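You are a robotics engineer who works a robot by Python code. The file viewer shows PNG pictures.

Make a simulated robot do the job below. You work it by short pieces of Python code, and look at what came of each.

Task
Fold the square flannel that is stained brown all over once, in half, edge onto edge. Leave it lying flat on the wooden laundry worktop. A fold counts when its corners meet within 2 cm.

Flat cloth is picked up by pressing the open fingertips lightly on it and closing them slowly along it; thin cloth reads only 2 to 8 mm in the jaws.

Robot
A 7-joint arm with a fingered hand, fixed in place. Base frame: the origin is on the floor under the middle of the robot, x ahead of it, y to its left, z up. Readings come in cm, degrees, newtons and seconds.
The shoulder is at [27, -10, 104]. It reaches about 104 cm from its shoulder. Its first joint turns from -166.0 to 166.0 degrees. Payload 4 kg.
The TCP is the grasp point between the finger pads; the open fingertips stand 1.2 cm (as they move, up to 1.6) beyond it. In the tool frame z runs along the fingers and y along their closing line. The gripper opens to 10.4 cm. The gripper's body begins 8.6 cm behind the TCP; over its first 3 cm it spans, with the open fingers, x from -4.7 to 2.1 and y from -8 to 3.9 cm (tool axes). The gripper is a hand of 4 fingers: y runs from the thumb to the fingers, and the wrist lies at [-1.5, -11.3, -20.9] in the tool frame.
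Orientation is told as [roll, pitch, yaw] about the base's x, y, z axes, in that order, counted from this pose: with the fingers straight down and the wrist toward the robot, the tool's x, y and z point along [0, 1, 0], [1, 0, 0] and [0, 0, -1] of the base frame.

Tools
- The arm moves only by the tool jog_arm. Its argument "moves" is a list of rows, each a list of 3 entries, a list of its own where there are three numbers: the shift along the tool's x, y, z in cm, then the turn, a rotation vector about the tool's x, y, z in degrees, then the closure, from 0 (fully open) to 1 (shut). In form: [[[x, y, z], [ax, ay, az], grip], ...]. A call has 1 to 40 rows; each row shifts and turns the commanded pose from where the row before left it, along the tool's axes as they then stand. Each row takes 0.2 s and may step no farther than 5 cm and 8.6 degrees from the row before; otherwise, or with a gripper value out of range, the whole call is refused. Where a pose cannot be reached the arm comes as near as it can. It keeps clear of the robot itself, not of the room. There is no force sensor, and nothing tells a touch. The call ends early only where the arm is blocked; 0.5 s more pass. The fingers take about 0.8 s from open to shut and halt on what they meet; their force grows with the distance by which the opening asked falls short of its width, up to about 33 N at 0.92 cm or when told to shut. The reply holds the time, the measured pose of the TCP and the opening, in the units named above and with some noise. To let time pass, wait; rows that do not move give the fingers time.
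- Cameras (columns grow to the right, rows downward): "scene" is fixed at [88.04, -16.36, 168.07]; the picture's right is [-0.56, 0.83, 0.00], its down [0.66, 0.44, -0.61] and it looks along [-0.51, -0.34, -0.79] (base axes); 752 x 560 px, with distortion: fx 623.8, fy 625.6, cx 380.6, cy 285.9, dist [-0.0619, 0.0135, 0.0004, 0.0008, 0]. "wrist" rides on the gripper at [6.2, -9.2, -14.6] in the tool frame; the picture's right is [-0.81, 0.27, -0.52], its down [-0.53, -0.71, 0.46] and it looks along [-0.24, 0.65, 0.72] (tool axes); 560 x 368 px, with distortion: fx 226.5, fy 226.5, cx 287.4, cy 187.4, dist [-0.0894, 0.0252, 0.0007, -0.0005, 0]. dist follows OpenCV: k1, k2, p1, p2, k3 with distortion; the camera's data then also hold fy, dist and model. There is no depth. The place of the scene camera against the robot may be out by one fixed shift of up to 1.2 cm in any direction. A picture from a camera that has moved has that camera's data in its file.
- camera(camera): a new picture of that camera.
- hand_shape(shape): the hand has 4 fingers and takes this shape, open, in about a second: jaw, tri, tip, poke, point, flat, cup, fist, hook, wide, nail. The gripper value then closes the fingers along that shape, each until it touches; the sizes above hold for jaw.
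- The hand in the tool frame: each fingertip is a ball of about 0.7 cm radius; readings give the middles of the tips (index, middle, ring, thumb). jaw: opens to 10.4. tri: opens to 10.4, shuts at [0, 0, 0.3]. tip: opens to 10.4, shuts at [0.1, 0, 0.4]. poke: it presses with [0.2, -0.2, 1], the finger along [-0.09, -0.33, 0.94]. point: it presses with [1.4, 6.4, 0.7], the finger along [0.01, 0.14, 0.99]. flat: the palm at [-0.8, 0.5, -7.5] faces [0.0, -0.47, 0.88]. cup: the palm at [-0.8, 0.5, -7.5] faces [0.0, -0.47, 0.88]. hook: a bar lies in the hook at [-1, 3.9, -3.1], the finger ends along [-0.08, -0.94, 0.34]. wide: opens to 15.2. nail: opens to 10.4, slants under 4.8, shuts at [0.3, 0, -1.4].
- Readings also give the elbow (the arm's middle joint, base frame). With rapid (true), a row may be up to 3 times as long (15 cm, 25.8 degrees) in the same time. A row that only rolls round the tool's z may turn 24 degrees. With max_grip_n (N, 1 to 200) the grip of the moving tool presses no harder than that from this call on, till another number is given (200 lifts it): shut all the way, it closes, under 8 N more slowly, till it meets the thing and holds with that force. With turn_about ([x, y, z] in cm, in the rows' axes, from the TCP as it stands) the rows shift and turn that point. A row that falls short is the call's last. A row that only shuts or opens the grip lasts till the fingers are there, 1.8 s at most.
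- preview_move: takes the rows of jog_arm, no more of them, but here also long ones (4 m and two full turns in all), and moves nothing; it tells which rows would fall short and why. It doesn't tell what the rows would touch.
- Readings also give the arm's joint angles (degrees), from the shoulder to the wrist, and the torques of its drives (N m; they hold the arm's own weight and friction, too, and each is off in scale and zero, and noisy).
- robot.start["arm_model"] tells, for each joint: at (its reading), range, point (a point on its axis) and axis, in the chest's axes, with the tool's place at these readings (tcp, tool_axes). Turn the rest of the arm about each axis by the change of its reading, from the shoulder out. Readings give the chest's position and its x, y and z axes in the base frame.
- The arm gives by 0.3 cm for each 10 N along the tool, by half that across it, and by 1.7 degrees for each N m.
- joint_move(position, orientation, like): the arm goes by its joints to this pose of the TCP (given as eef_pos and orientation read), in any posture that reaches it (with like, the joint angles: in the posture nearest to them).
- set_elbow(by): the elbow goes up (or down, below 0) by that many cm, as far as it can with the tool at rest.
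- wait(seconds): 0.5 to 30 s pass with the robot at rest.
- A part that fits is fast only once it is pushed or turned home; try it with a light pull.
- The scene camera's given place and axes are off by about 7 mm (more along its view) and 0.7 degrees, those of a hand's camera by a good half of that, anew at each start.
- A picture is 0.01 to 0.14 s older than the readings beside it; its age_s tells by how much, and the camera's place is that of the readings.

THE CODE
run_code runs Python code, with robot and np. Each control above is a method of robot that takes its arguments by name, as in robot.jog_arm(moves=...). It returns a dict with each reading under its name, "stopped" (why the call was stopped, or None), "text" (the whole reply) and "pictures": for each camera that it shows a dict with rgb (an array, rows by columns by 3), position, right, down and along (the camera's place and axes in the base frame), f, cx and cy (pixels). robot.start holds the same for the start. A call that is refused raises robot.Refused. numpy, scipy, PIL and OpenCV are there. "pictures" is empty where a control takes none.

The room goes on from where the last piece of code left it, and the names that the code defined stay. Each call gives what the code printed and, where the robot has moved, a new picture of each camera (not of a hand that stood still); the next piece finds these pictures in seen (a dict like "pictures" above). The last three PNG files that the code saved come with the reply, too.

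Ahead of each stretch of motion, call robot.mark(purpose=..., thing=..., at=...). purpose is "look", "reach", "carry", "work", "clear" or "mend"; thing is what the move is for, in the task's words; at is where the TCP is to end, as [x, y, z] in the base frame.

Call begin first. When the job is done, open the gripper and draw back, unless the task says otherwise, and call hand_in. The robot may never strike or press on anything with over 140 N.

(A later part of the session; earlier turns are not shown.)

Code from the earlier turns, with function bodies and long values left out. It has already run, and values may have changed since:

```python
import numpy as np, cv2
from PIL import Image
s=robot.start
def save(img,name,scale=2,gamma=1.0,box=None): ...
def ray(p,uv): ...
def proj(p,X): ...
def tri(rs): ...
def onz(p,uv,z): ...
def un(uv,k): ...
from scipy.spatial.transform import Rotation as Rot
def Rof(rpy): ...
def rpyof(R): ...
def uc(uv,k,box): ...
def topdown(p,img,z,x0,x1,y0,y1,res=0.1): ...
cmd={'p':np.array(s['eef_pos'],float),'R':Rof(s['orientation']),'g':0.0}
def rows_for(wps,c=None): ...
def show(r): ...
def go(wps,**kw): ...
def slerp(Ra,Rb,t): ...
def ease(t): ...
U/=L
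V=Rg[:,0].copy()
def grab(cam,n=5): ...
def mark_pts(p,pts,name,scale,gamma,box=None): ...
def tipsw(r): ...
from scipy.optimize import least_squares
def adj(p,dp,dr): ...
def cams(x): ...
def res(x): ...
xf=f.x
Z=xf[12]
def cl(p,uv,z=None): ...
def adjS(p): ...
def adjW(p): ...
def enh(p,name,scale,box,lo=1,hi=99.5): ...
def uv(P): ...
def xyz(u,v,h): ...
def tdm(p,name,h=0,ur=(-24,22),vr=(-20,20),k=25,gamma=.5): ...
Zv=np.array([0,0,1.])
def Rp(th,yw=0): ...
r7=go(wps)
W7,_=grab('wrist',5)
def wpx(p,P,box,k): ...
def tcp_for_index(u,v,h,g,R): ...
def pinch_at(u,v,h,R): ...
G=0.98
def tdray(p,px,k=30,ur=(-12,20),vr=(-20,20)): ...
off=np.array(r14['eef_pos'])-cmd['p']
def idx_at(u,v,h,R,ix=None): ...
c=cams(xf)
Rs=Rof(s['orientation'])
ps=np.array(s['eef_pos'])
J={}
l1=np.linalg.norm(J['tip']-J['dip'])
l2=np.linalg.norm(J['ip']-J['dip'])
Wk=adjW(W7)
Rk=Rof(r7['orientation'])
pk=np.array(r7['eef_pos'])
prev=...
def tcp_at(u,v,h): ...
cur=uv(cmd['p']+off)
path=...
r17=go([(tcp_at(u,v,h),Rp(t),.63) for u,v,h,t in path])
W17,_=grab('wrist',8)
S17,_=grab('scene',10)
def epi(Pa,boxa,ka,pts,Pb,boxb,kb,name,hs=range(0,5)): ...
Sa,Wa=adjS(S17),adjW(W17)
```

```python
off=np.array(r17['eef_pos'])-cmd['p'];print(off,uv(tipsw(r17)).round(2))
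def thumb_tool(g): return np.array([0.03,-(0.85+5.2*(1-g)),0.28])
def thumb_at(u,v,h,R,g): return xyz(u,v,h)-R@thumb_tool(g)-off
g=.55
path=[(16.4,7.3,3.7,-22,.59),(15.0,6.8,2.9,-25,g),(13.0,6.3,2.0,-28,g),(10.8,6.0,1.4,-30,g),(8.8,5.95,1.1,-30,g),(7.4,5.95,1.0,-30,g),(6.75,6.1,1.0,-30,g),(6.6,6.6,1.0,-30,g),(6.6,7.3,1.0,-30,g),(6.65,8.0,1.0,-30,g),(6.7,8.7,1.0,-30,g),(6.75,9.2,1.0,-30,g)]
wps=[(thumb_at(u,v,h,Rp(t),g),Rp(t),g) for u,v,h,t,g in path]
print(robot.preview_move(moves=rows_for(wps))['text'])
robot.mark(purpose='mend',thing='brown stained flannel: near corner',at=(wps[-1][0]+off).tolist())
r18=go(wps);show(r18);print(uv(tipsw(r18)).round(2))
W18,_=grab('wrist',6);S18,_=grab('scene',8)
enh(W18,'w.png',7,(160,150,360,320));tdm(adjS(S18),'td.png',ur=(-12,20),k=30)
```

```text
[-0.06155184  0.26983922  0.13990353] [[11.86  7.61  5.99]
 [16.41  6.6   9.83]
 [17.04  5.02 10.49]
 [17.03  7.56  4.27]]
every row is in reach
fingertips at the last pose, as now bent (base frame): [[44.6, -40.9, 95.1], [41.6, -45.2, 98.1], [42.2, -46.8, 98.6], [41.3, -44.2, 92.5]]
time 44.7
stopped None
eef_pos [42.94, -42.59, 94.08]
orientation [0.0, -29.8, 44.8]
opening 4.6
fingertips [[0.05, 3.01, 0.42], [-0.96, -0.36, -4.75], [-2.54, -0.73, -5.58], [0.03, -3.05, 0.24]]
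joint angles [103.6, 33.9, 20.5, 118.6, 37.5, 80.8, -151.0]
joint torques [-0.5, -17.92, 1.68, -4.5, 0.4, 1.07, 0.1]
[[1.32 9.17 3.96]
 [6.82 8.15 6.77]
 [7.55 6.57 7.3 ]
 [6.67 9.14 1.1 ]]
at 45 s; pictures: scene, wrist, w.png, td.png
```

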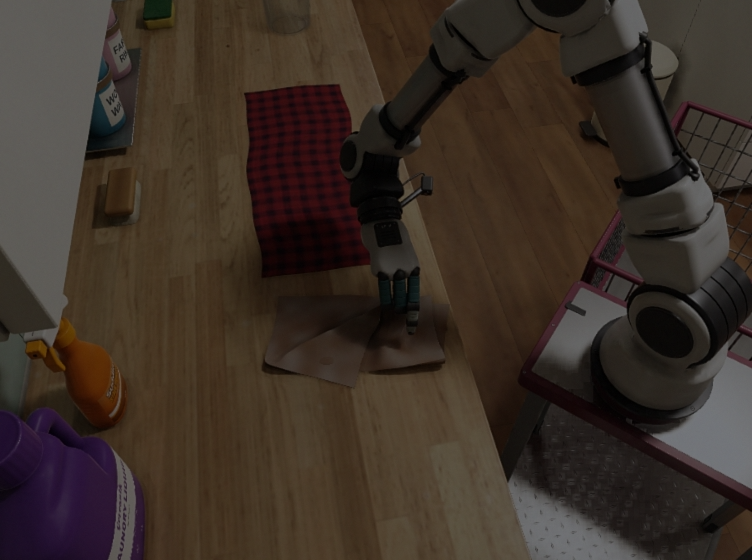

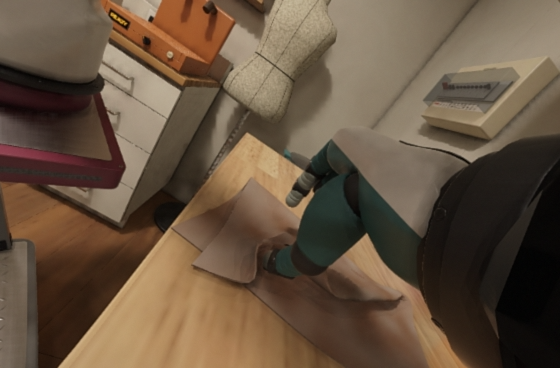

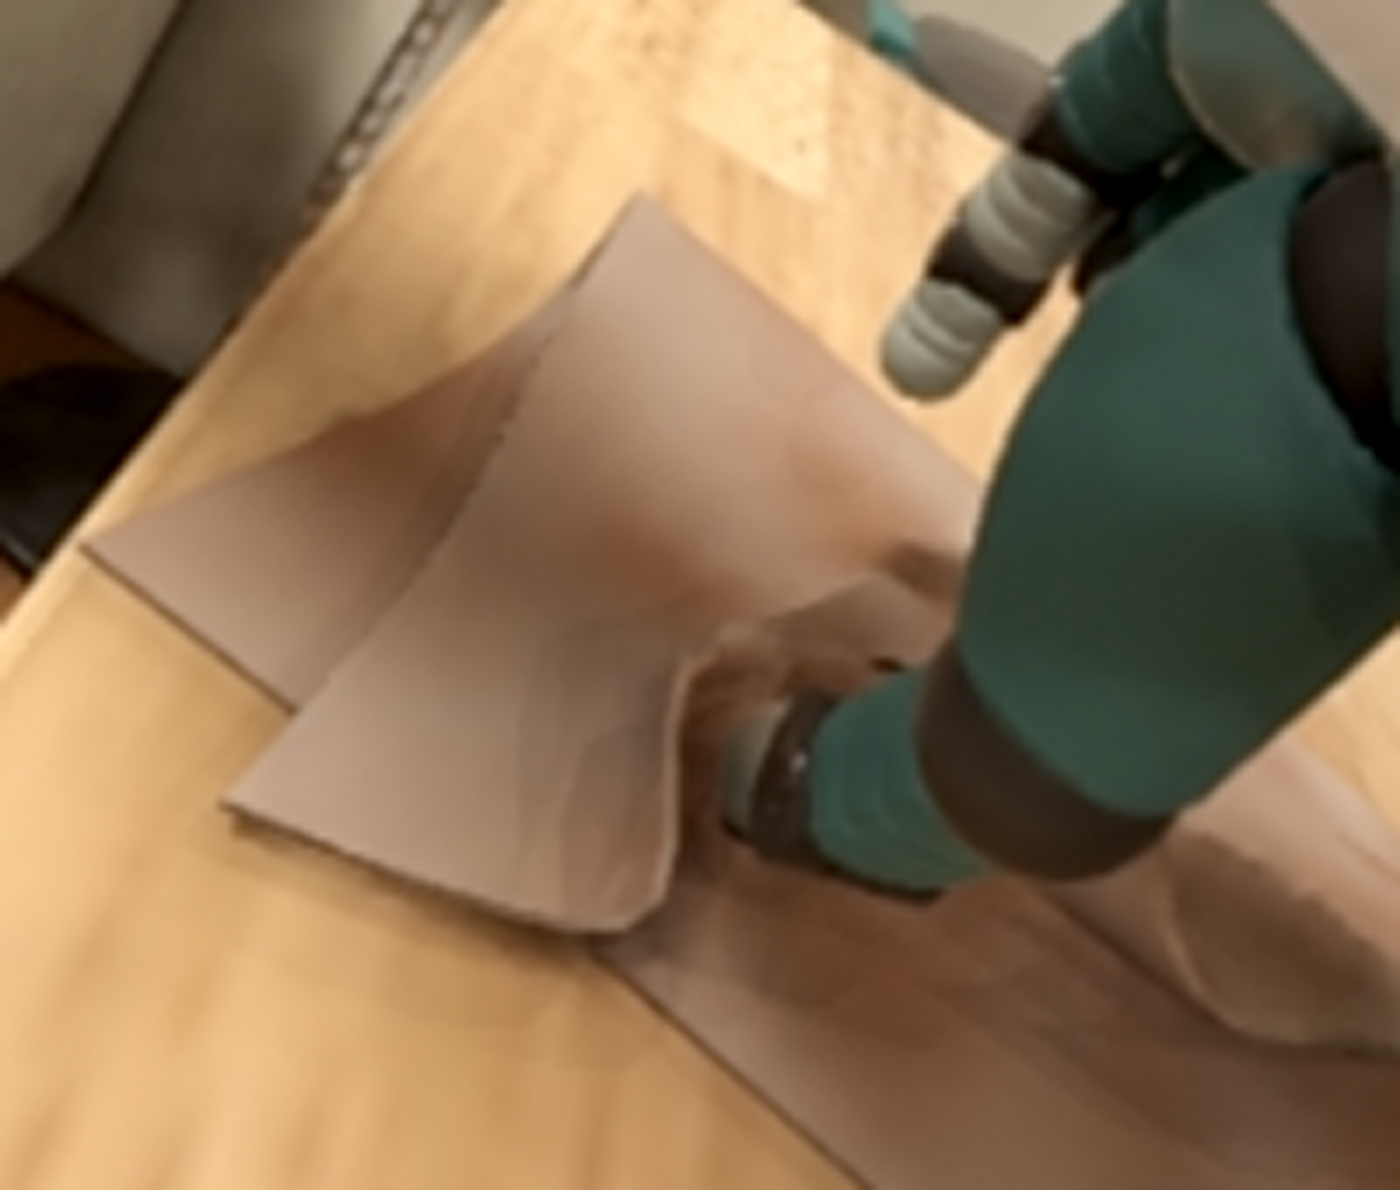

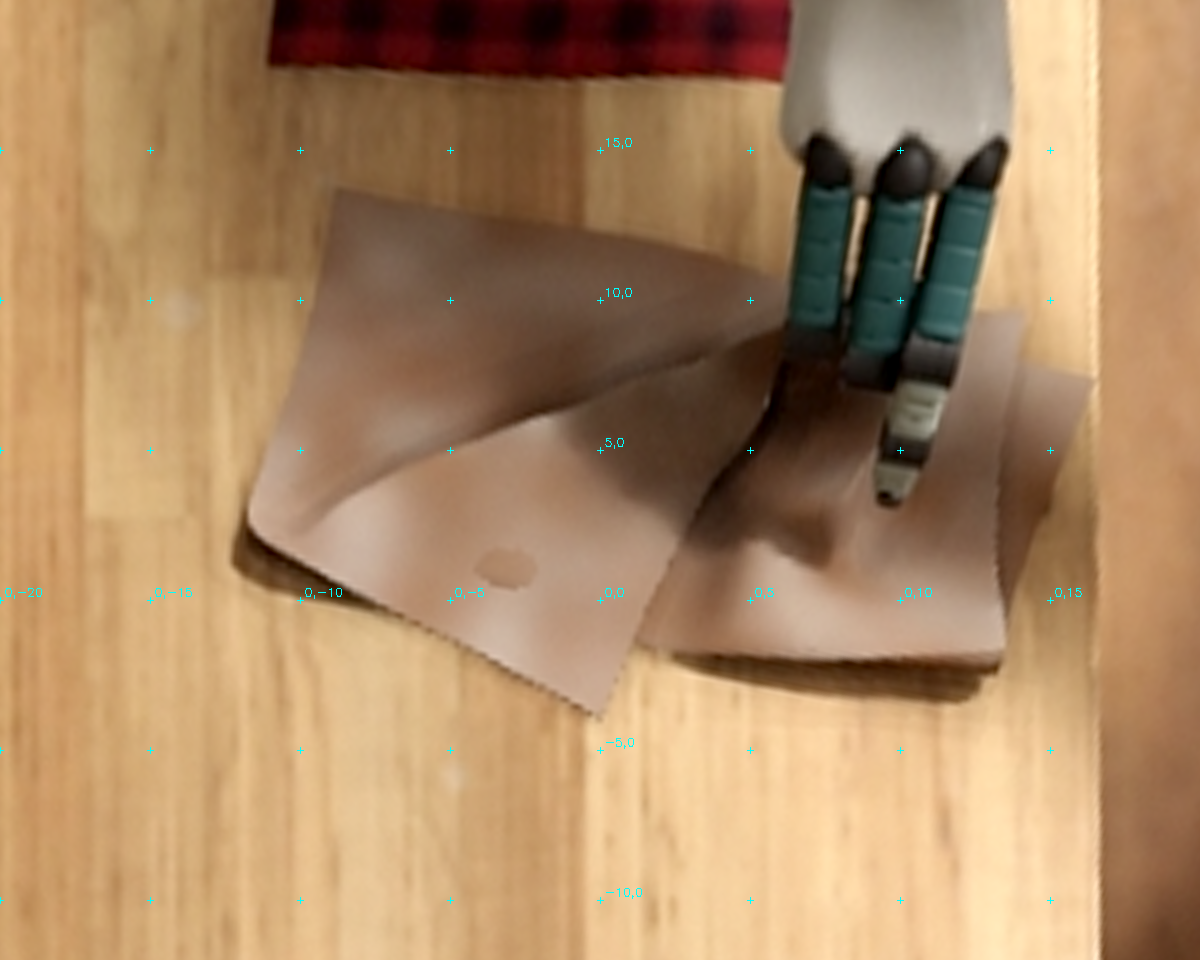

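```python
def Rq(th,yw=0,rl=0):
    # rl>0 raises the tool's +x side (about the u axis, before yaw)
    ax=np.cross(V,Zv)
    R=Rot.from_rotvec(np.radians(rl)*ax).as_matrix()@Rp(th)
    return Rot.from_euler('z',yw,degrees=True).as_matrix()@R
def uvd(d): return np.array([d@U,d@V,d[2]])
am=s['arm_model'];CH=np.array(s['chest position']);CA=np.array(s['chest axes'])
def fk(q):
    R=np.eye(3);t=np.zeros(3)
    for i in range(7):
        Ri=Rot.from_rotvec(np.radians(q[i]-am['at'][i])*np.array(am['axis'][i])/np.linalg.norm(am['axis'][i])).as_matrix();p=np.array(am['point'][i])
        t=t+R@(p-Ri@p);R=R@Ri
    return CH+CA.T@(R@np.array(am['tcp'])+t),CA.T@R@np.array(am['tool_axes']).T
def ik(P,R,q0):
    q0=np.array(q0)
    def f(q):
        p,Rr=fk(q);return np.r_[p-P,Rot.from_matrix(Rr@R.T).as_rotvec(degrees=True)*.5,(q-q0)*.003]
    return least_squares(f,q0).x
q=r18['joint angles'];print(fk(q)[0],r18['eef_pos'])
for th,yw,rl in [(-30,0,0),(-30,20,0),(-30,0,-25),(-30,20,-25),(-20,25,-25),(-30,0,30),(-30,-15,30)]:
    R=Rq(th,yw,rl);P=thumb_at(6.6,9.1,1.15,R,.9)+off
    print(th,yw,rl,'close',uvd(R[:,1]).round(2),'x',uvd(R[:,0]).round(2),ik(P,R,q).round(0),'cam',uv(P+R@[6.2,-9.2,-14.6]).round(1))
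enh(W18,'w.png',14,(235,220,325,295))
```

```text
[ 42.7737135  -42.40218598  94.39523782] [42.94, -42.59, 94.08]
-30 0 0 close [-0.87  0.    0.5 ] x [-0.  1.  0.] [ 104.   36.   20.  117.   36.   81. -151.] cam [20.8 15.3 10.1]
-30 20 0 close [-0.81  0.3   0.5 ] x [0.34 0.94 0.  ] [  98.   40.   21.  109.   24.   90. -152.] cam [22.1 10.  10.1]
-30 0 -25 close [-0.87  0.21  0.45] x [ 0.    0.91 -0.42] [ 113.   35.   24.  124.   41.   76. -179.] cam [20.8 18.5  6.7]
-30 20 -25 close [-0.74  0.49  0.45] x [ 0.31  0.85 -0.42] [ 109.   39.   27.  115.   27.   85. -177.] cam [23.2 13.1  6.7]
-20 25 -25 close [-0.79  0.53  0.31] x [ 0.38  0.82 -0.42] [ 107.   34.   27.  118.   26.   79. -179.] cam [22.3 13.2  8.8]
-30 0 30 close [-0.87 -0.25  0.43] x [-0.    0.87  0.5 ] [  94.   42.   14.  107.   33.   90. -122.] cam [20.8 10.  12. ]
-30 -15 30 close [-0.77 -0.47  0.43] x [-0.22  0.84  0.5 ] [  99.   40.   13.  113.   42.   84. -122.] cam [20.1 13.6 12. ]
at 45 s; pictures: w.png
```

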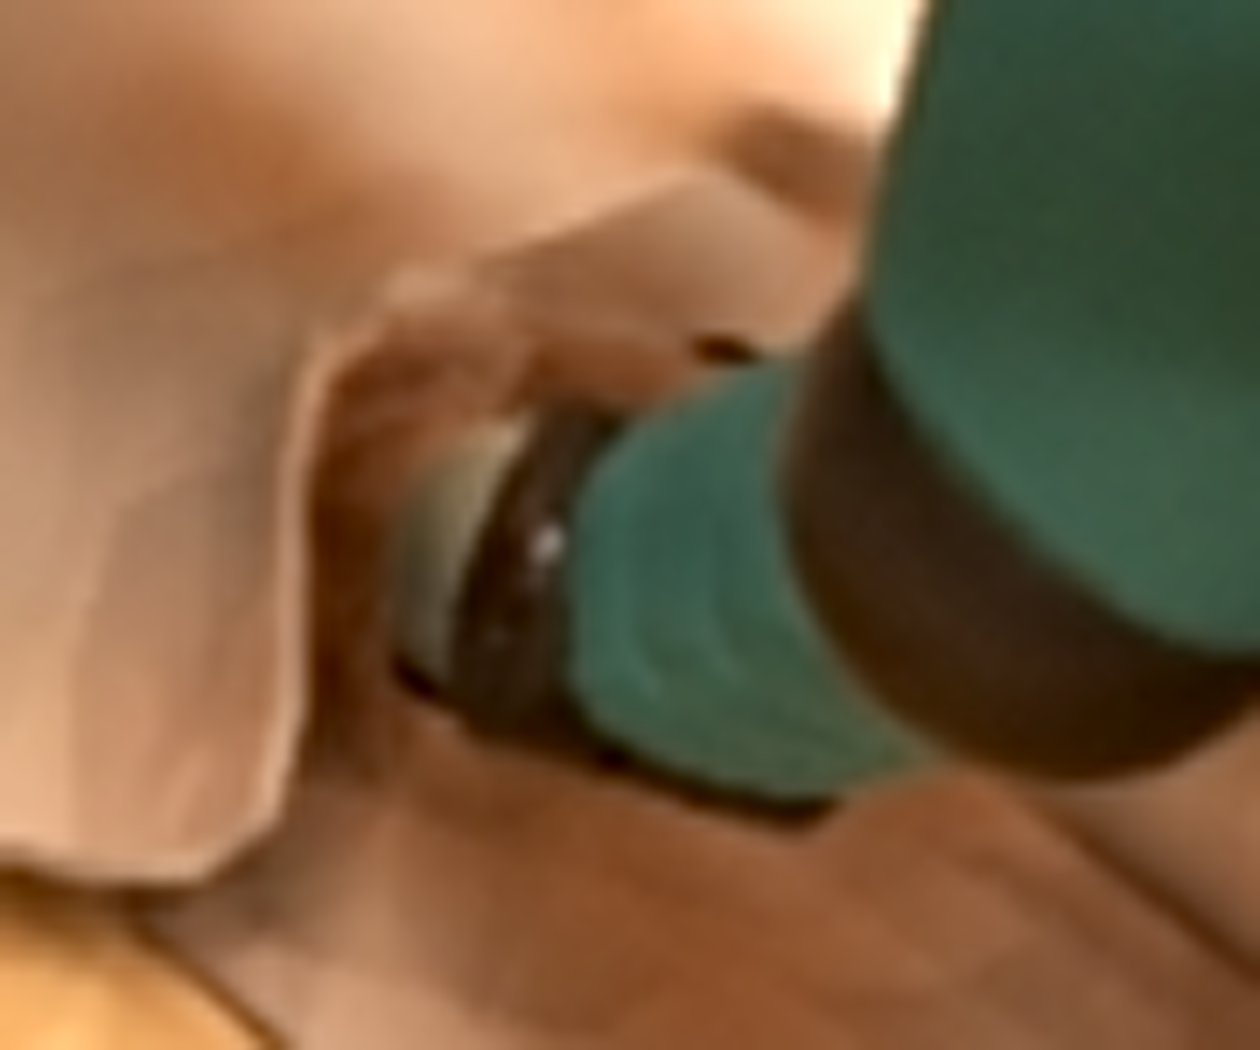

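```python
off=np.array(r18['eef_pos'])-cmd['p'];print(off)
path=[(6.65,9.15,1.12,.60,2),(6.6,9.17,1.15,.66,5),(6.55,9.2,1.2,.72,8),(6.5,9.2,1.25,.78,11),(6.5,9.2,1.3,.84,13),(6.5,9.2,1.35,.89,15),(6.5,9.2,1.4,.935,15),(6.5,9.2,1.4,.98,15)]
wps=[(thumb_at(u,v,h,Rq(-30,yw),g),Rq(-30,yw),g) for u,v,h,g,yw in path]
r19=go(wps,max_grip_n=6);show(r19);print(uv(tipsw(r19)).round(2))
W19,_=grab('wrist',6);S19,_=grab('scene',8)
enh(W19,'w.png',7,(160,140,360,310));tdm(adjS(S19),'td.png',ur=(-12,20),k=30)
```

```text
[-0.03541565  0.22087751  0.12669277]
time 46.8
stopped None
eef_pos [41.4, -43.66, 93.4]
orientation [0.0, -30.0, 59.8]
opening 0.35
fingertips [[-0.01, 0.71, 0.42], [-0.95, -0.4, -4.7], [-2.54, -0.73, -5.58], [-0.02, -1.02, 0.27]]
joint angles [100.4, 38.2, 21.2, 111.2, 26.8, 88.1, -151.9]
joint torques [-0.29, -20.28, 2.01, -4.3, 0.52, 0.91, 0.12]
[[5.19 9.65 2.14]
 [8.35 7.82 6.01]
 [8.63 6.1  6.61]
 [6.71 9.23 1.4 ]]
at 47 s; pictures: scene, wrist, w.png, td.png
```

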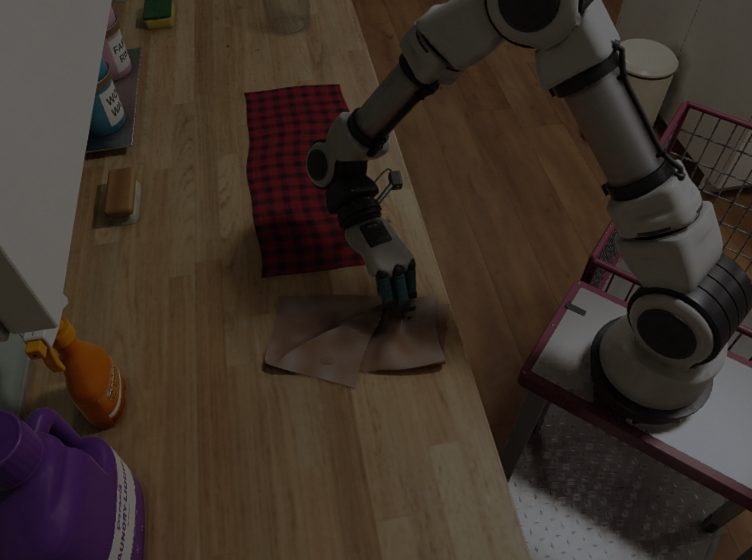

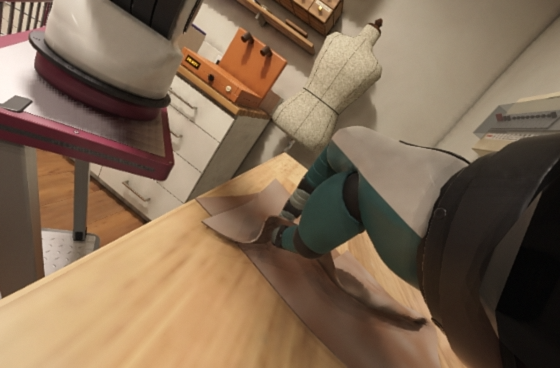

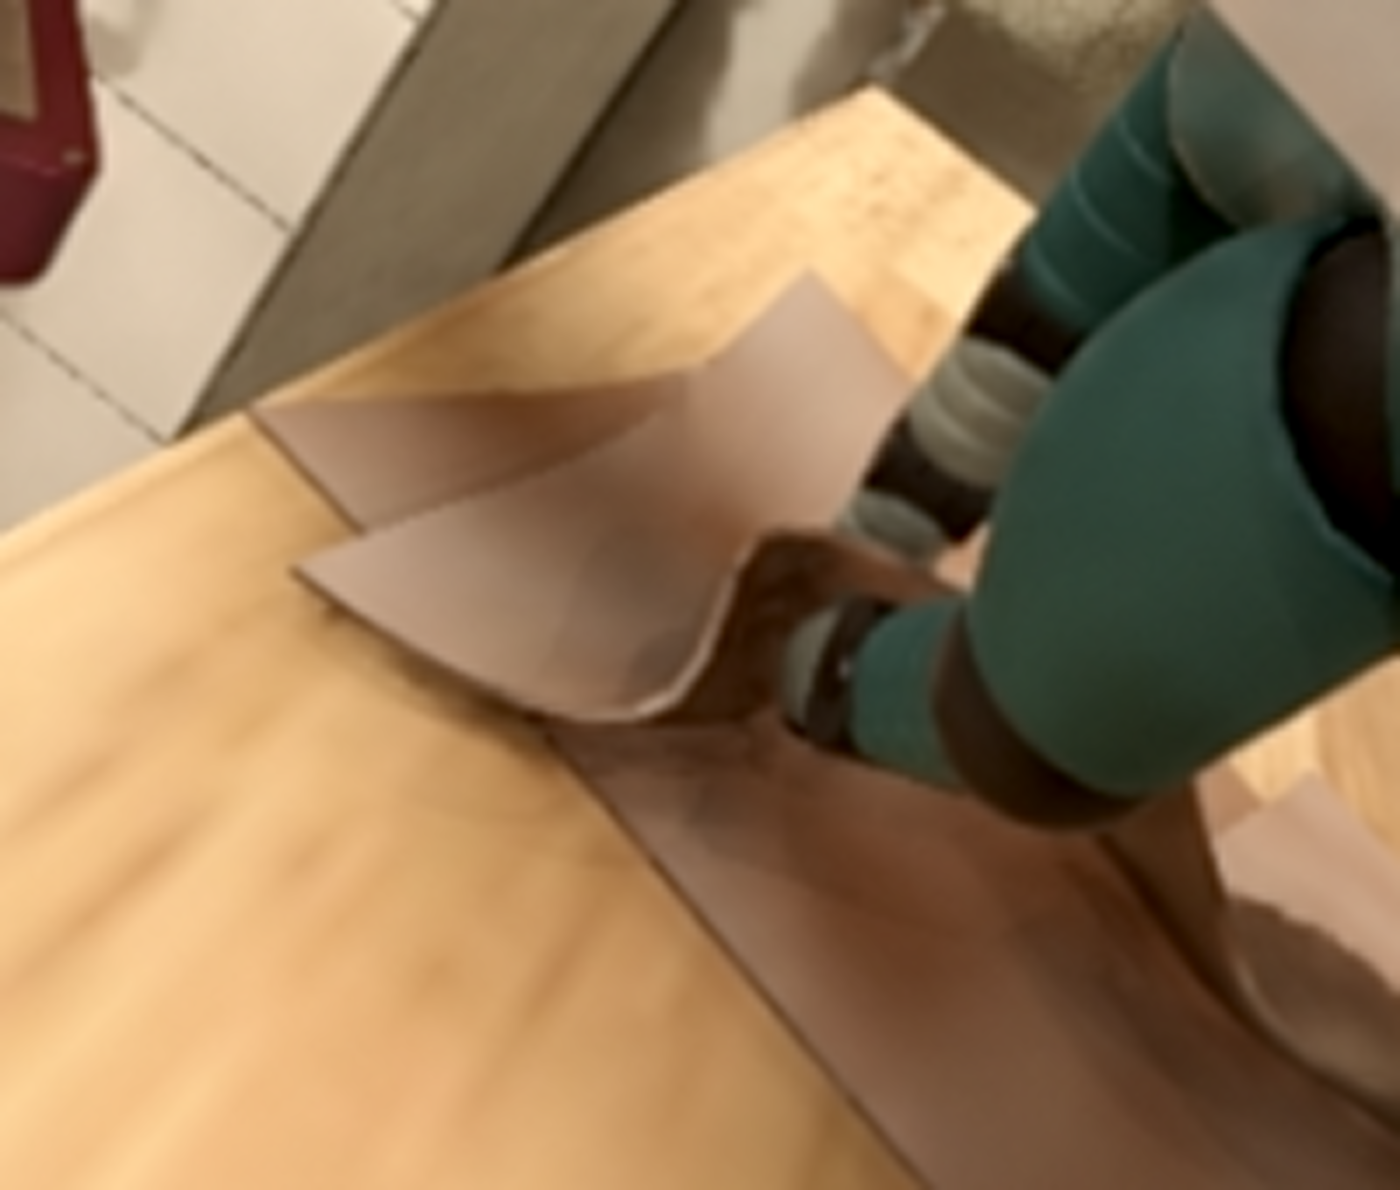

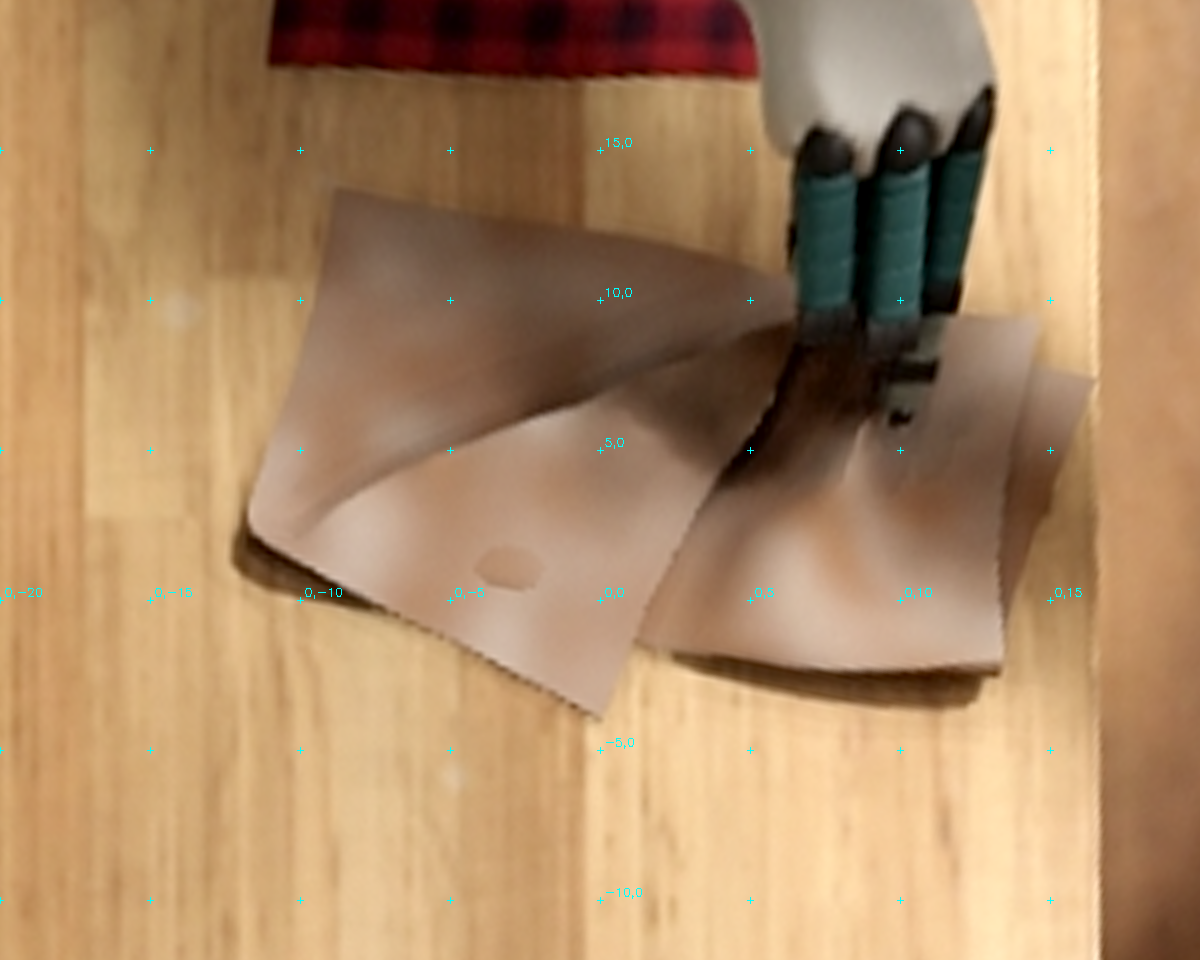

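```python
off=np.array(r19['eef_pos'])-cmd['p'];print(off)
PIN=np.array([0,-.15,.35])
print(uv(np.array(r19['eef_pos'])+cmd['R']@PIN))
path=[(5.95,9.43,2.0,-30,14,2),(5.9,9.4,2.5,-30,11,6),(5.85,9.35,3.0,-30,7,11),(5.8,9.3,3.4,-30,3,16),(5.75,9.25,3.7,-30,1,19),(5.7,9.2,3.8,-30,0,20)]
wps=[(pinch_at(u,v,h,Rq(t,yw,rl)),Rq(t,yw,rl),G) for u,v,h,t,yw,rl in path]
robot.mark(purpose='mend',thing='brown stained flannel: near corner onto its mate',at=xyz(7,8,1.8).tolist())
r20=go(wps);show(r20);print(uv(tipsw(r20)).round(2))
W20,_=grab('wrist',6);S20,_=grab('scene',8)
enh(W20,'w.png',6,(140,130,360,320));tdm(adjS(S20),'td.png',ur=(-12,20),k=30)
```

```text
[-0.21449492  0.17300319  0.15148201]
[5.94677515 9.45232797 1.76616746]
time 48.8
stopped None
eef_pos [41.97, -43.71, 95.34]
orientation [22.5, -28.0, 33.4]
opening 0.08
fingertips [[0.09, 0.69, 0.43], [-0.77, -0.4, -5.21], [-2.53, -0.62, -6.04], [-0.02, -1.02, 0.27]]
joint angles [97.7, 36.6, 16.0, 111.2, 34.1, 89.1, -130.6]
joint torques [-0.33, -19.76, 1.3, -4.49, 0.57, 0.95, 0.09]
[[4.81 9.09 4.09]
 [8.58 6.84 7.89]
 [9.19 4.98 7.87]
 [6.37 9.24 3.38]]
at 49 s; pictures: scene, wrist, w.png, td.png
```

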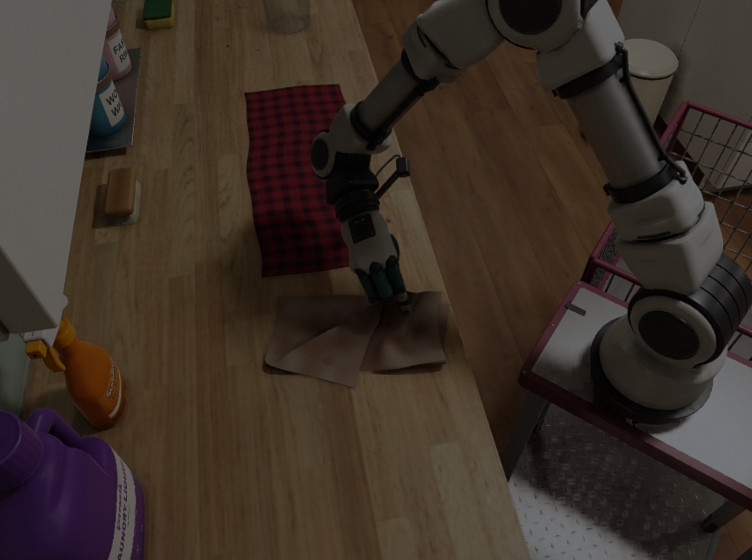

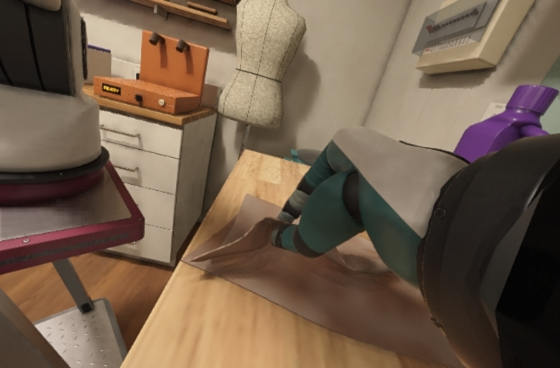

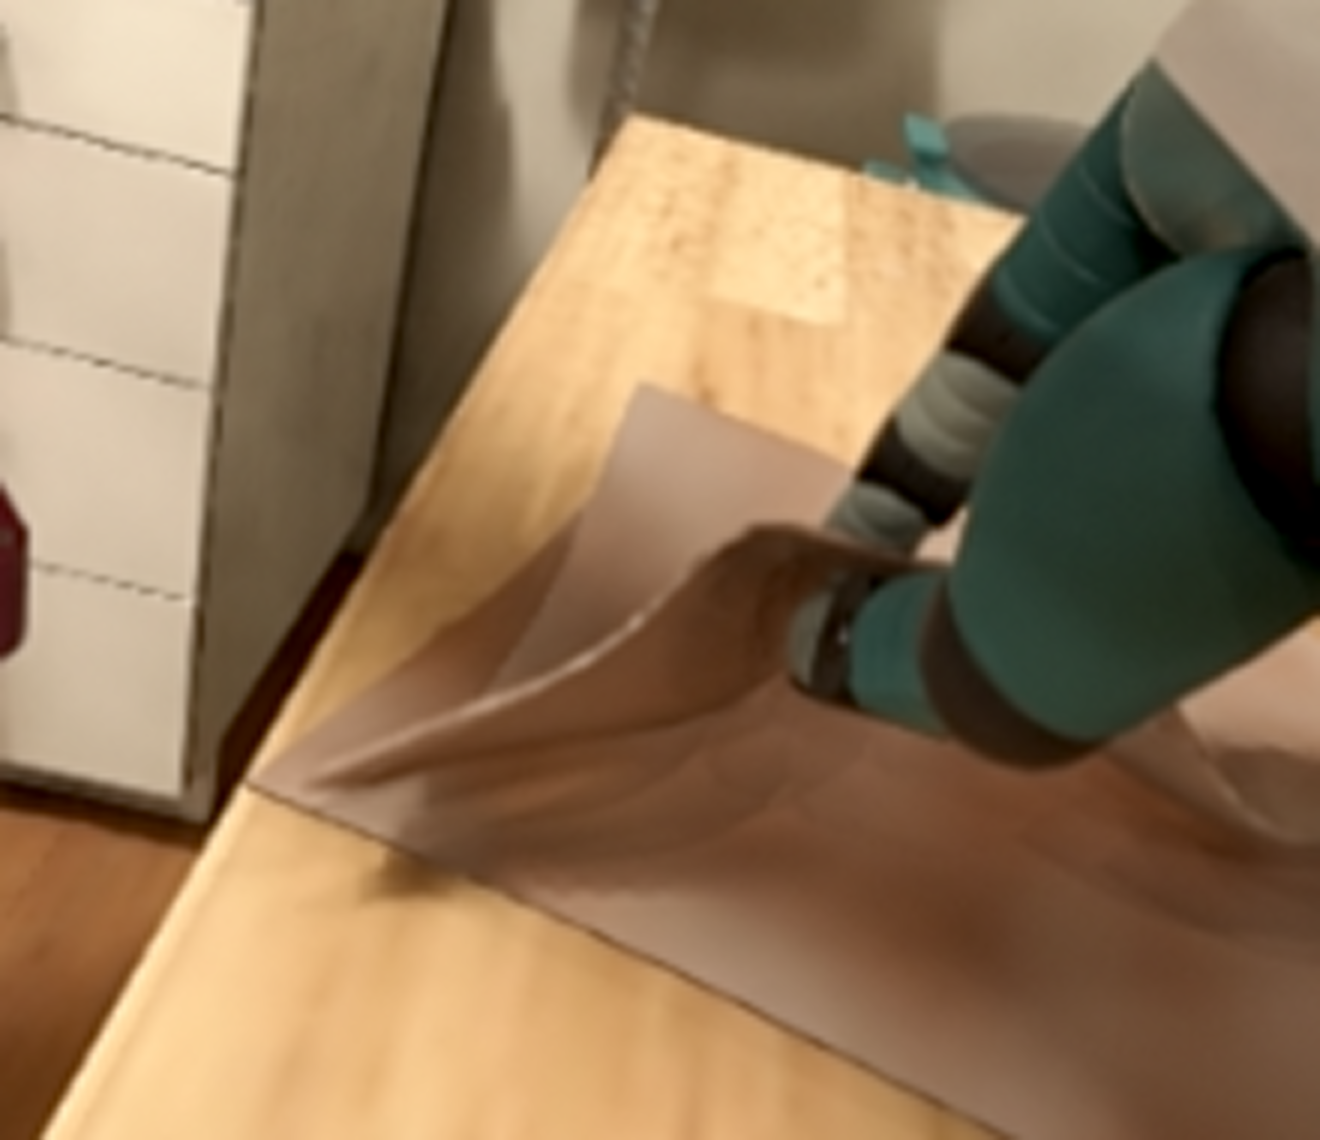

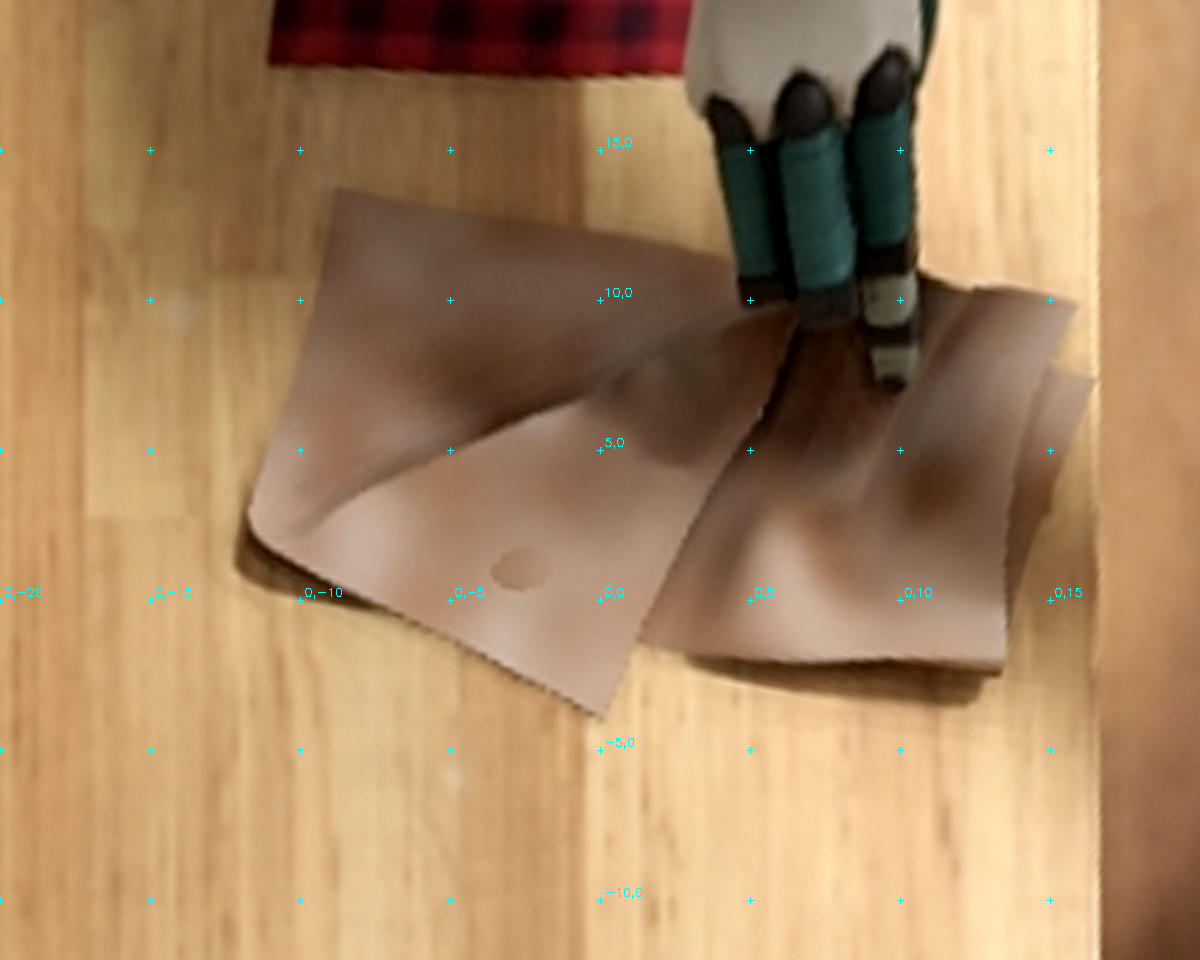

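```python
Sa,Wa=adjS(S20),adjW(W20)
for n,a,w in [('C',(1076,302),(308,783)),('B',(1092,379),(246,785)),('foldR',(1002,660),(640,383)),('crest',(920,272),(760,525))]:
    X,e=tri([tdray(Sa,a),ray(Wa,uc(w,6,(140,130)))]);print(n,uv(X).round(2),np.round(e,2))
```

```text
C [ 8.73 15.38  1.65] [0.05 0.05]
B [ 7.36 16.44  0.03] [0.05 0.05]
foldR [-3.16 13.    2.05] [0.07 0.07]
crest [ 6.96 10.24  5.36] [0.61 0.61]
at 49 s; pictures: none, as the robot has not moved
```

```python
path=[(5.55,9.23,3.8,-30,-1,21),(5.2,9.3,3.78,-30,-3,23),(4.85,9.35,3.65,-30,-6,25),(4.65,9.35,3.35,-30,-8,26),(4.6,9.3,3.0,-30,-9,27),(4.6,9.25,2.8,-30,-9,27)]
wps=[(pinch_at(u,v,h,Rq(t,yw,rl)),Rq(t,yw,rl),G) for u,v,h,t,yw,rl in path]
r21=go(wps);show(r21);print(uv(tipsw(r21)).round(2))
W21,_=grab('wrist',6);S21,_=grab('scene',8)
enh(W21,'w.png',6,(140,130,360,320));tdm(adjS(S21),'td.png',ur=(-12,20),k=30)
```

```text
time 51.1
stopped None
eef_pos [42.8, -42.87, 94.39]
orientation [30.4, -26.6, 21.0]
opening 0.0
fingertips [[0.1, 0.49, 0.55], [-0.75, -0.3, -4.95], [-2.45, -0.72, -5.65], [-0.02, -1.02, 0.27]]
joint angles [97.5, 37.2, 14.0, 114.2, 39.3, 85.8, -124.7]
joint torques [-0.03, -20.12, 1.15, -4.13, 0.46, 0.94, 0.02]
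[[3.72 9.1  2.97]
 [7.55 6.94 6.48]
 [8.52 5.38 6.06]
 [5.13 9.45 2.46]]
at 51 s; pictures: scene, wrist, w.png, td.png
```

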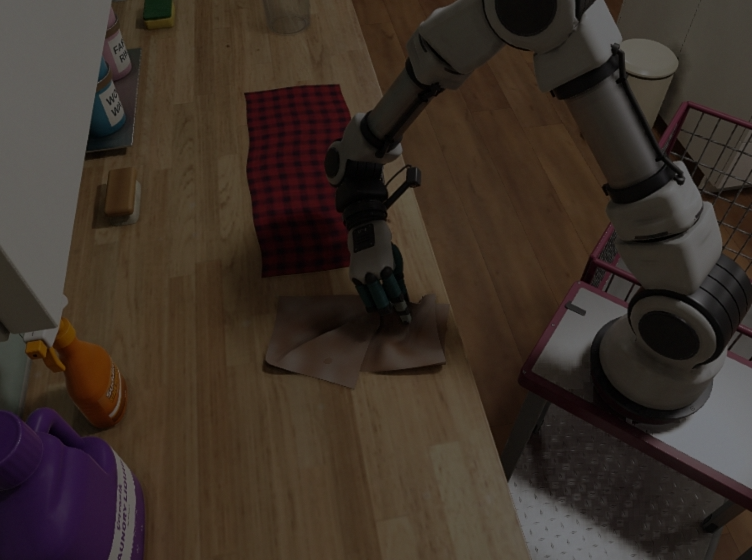

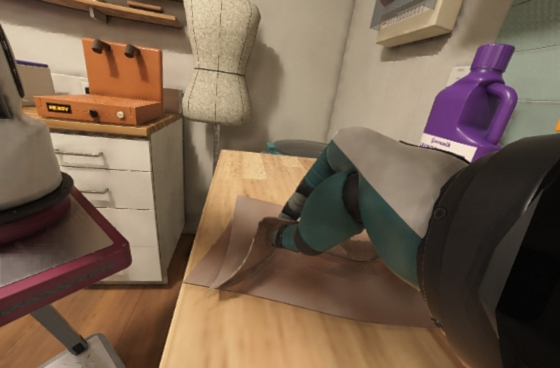

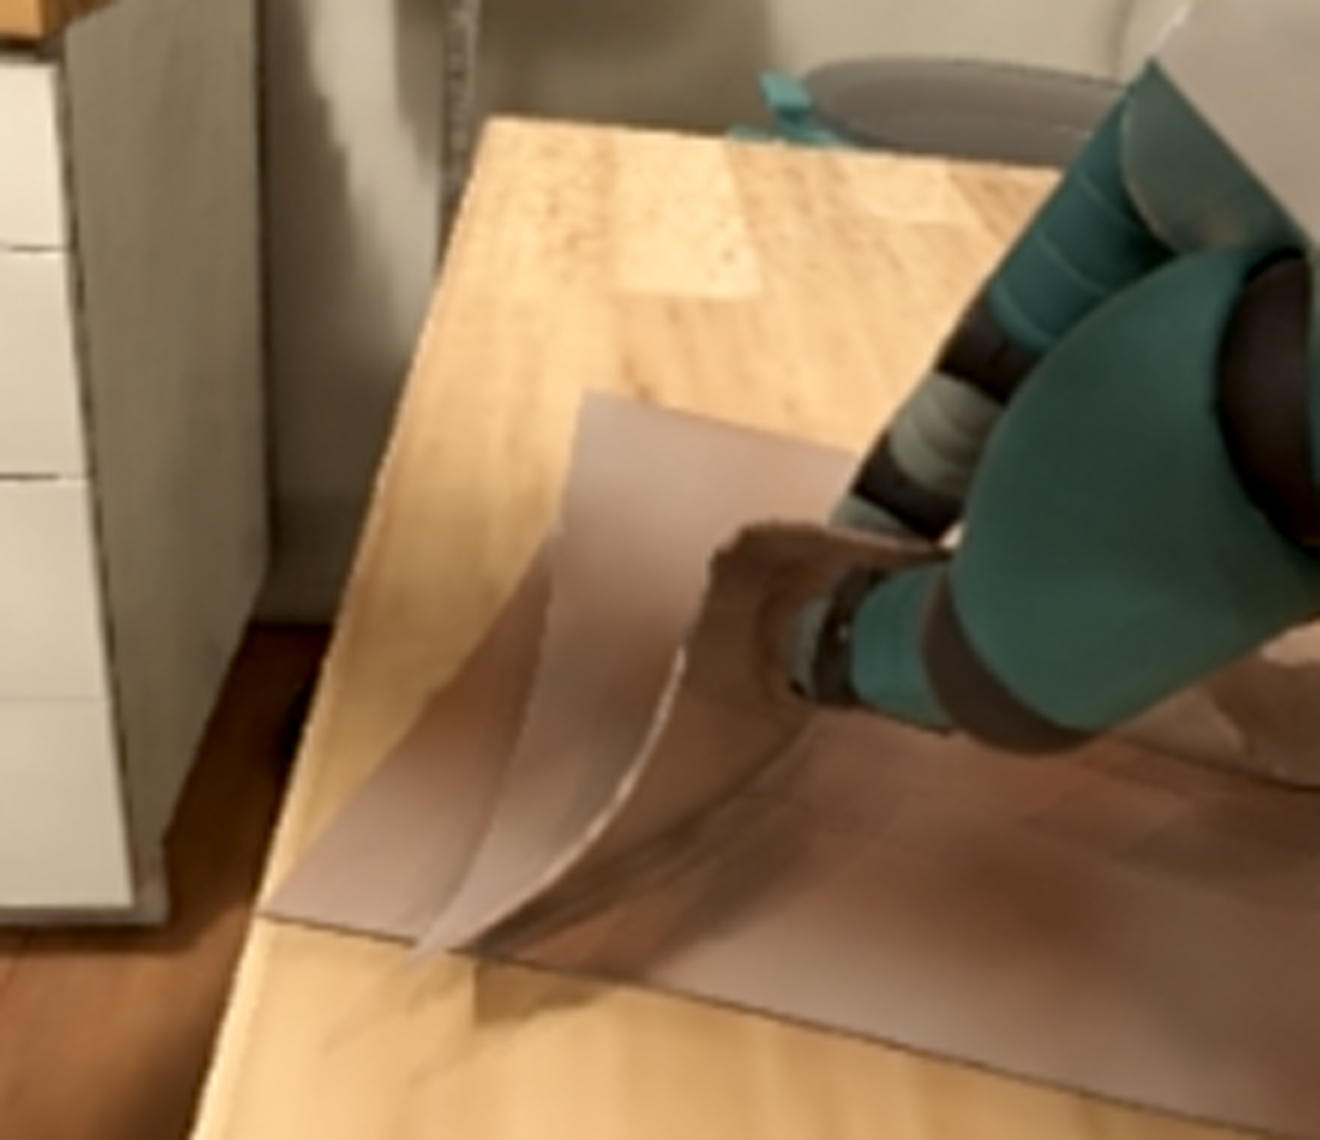

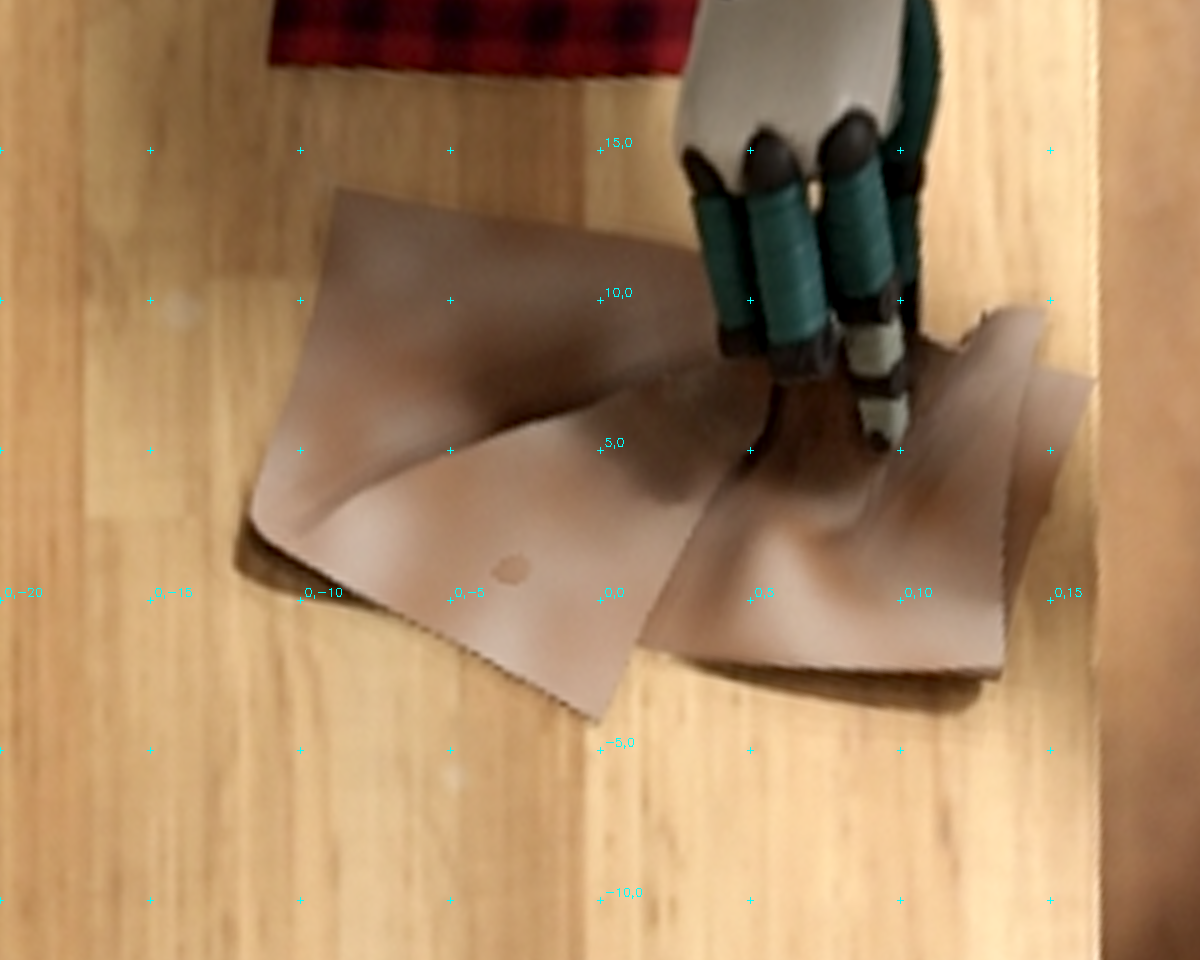

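```python
path=[(4.8,9.3,3.1,-30,-9,27),(5.2,9.45,3.45,-30,-8,26),(5.7,9.65,3.5,-30,-8,25),(6.05,9.75,3.2,-30,-8,24),(6.25,9.75,2.8,-30,-8,22),(6.35,9.7,2.5,-30,-8,20)]
wps=[(pinch_at(u,v,h,Rq(t,yw,rl)),Rq(t,yw,rl),G) for u,v,h,t,yw,rl in path]
r22=go(wps);show(r22);print(uv(tipsw(r22)).round(2))
W22,_=grab('wrist',6);S22,_=grab('scene',8)
enh(W22,'w.png',6,(140,130,360,320));tdm(adjS(S22),'td.png',ur=(-12,20),k=30)
```

```text
time 52.8
stopped None
eef_pos [41.11, -43.86, 94.2]
orientation [22.5, -27.9, 25.7]
opening 0.0
fingertips [[0.1, 0.49, 0.55], [-0.75, -0.3, -4.95], [-2.45, -0.72, -5.65], [-0.02, -1.02, 0.27]]
joint angles [100.1, 36.4, 14.3, 114.3, 37.9, 85.3, -131.6]
joint torques [0.06, -20.03, 0.96, -4.14, 0.38, 0.9, 0.04]
[[ 5.62  9.58  2.76]
 [ 9.33  7.8   6.59]
 [10.28  6.18  6.39]
 [ 7.05  9.84  2.24]]
at 53 s; pictures: scene, wrist, w.png, td.png
```

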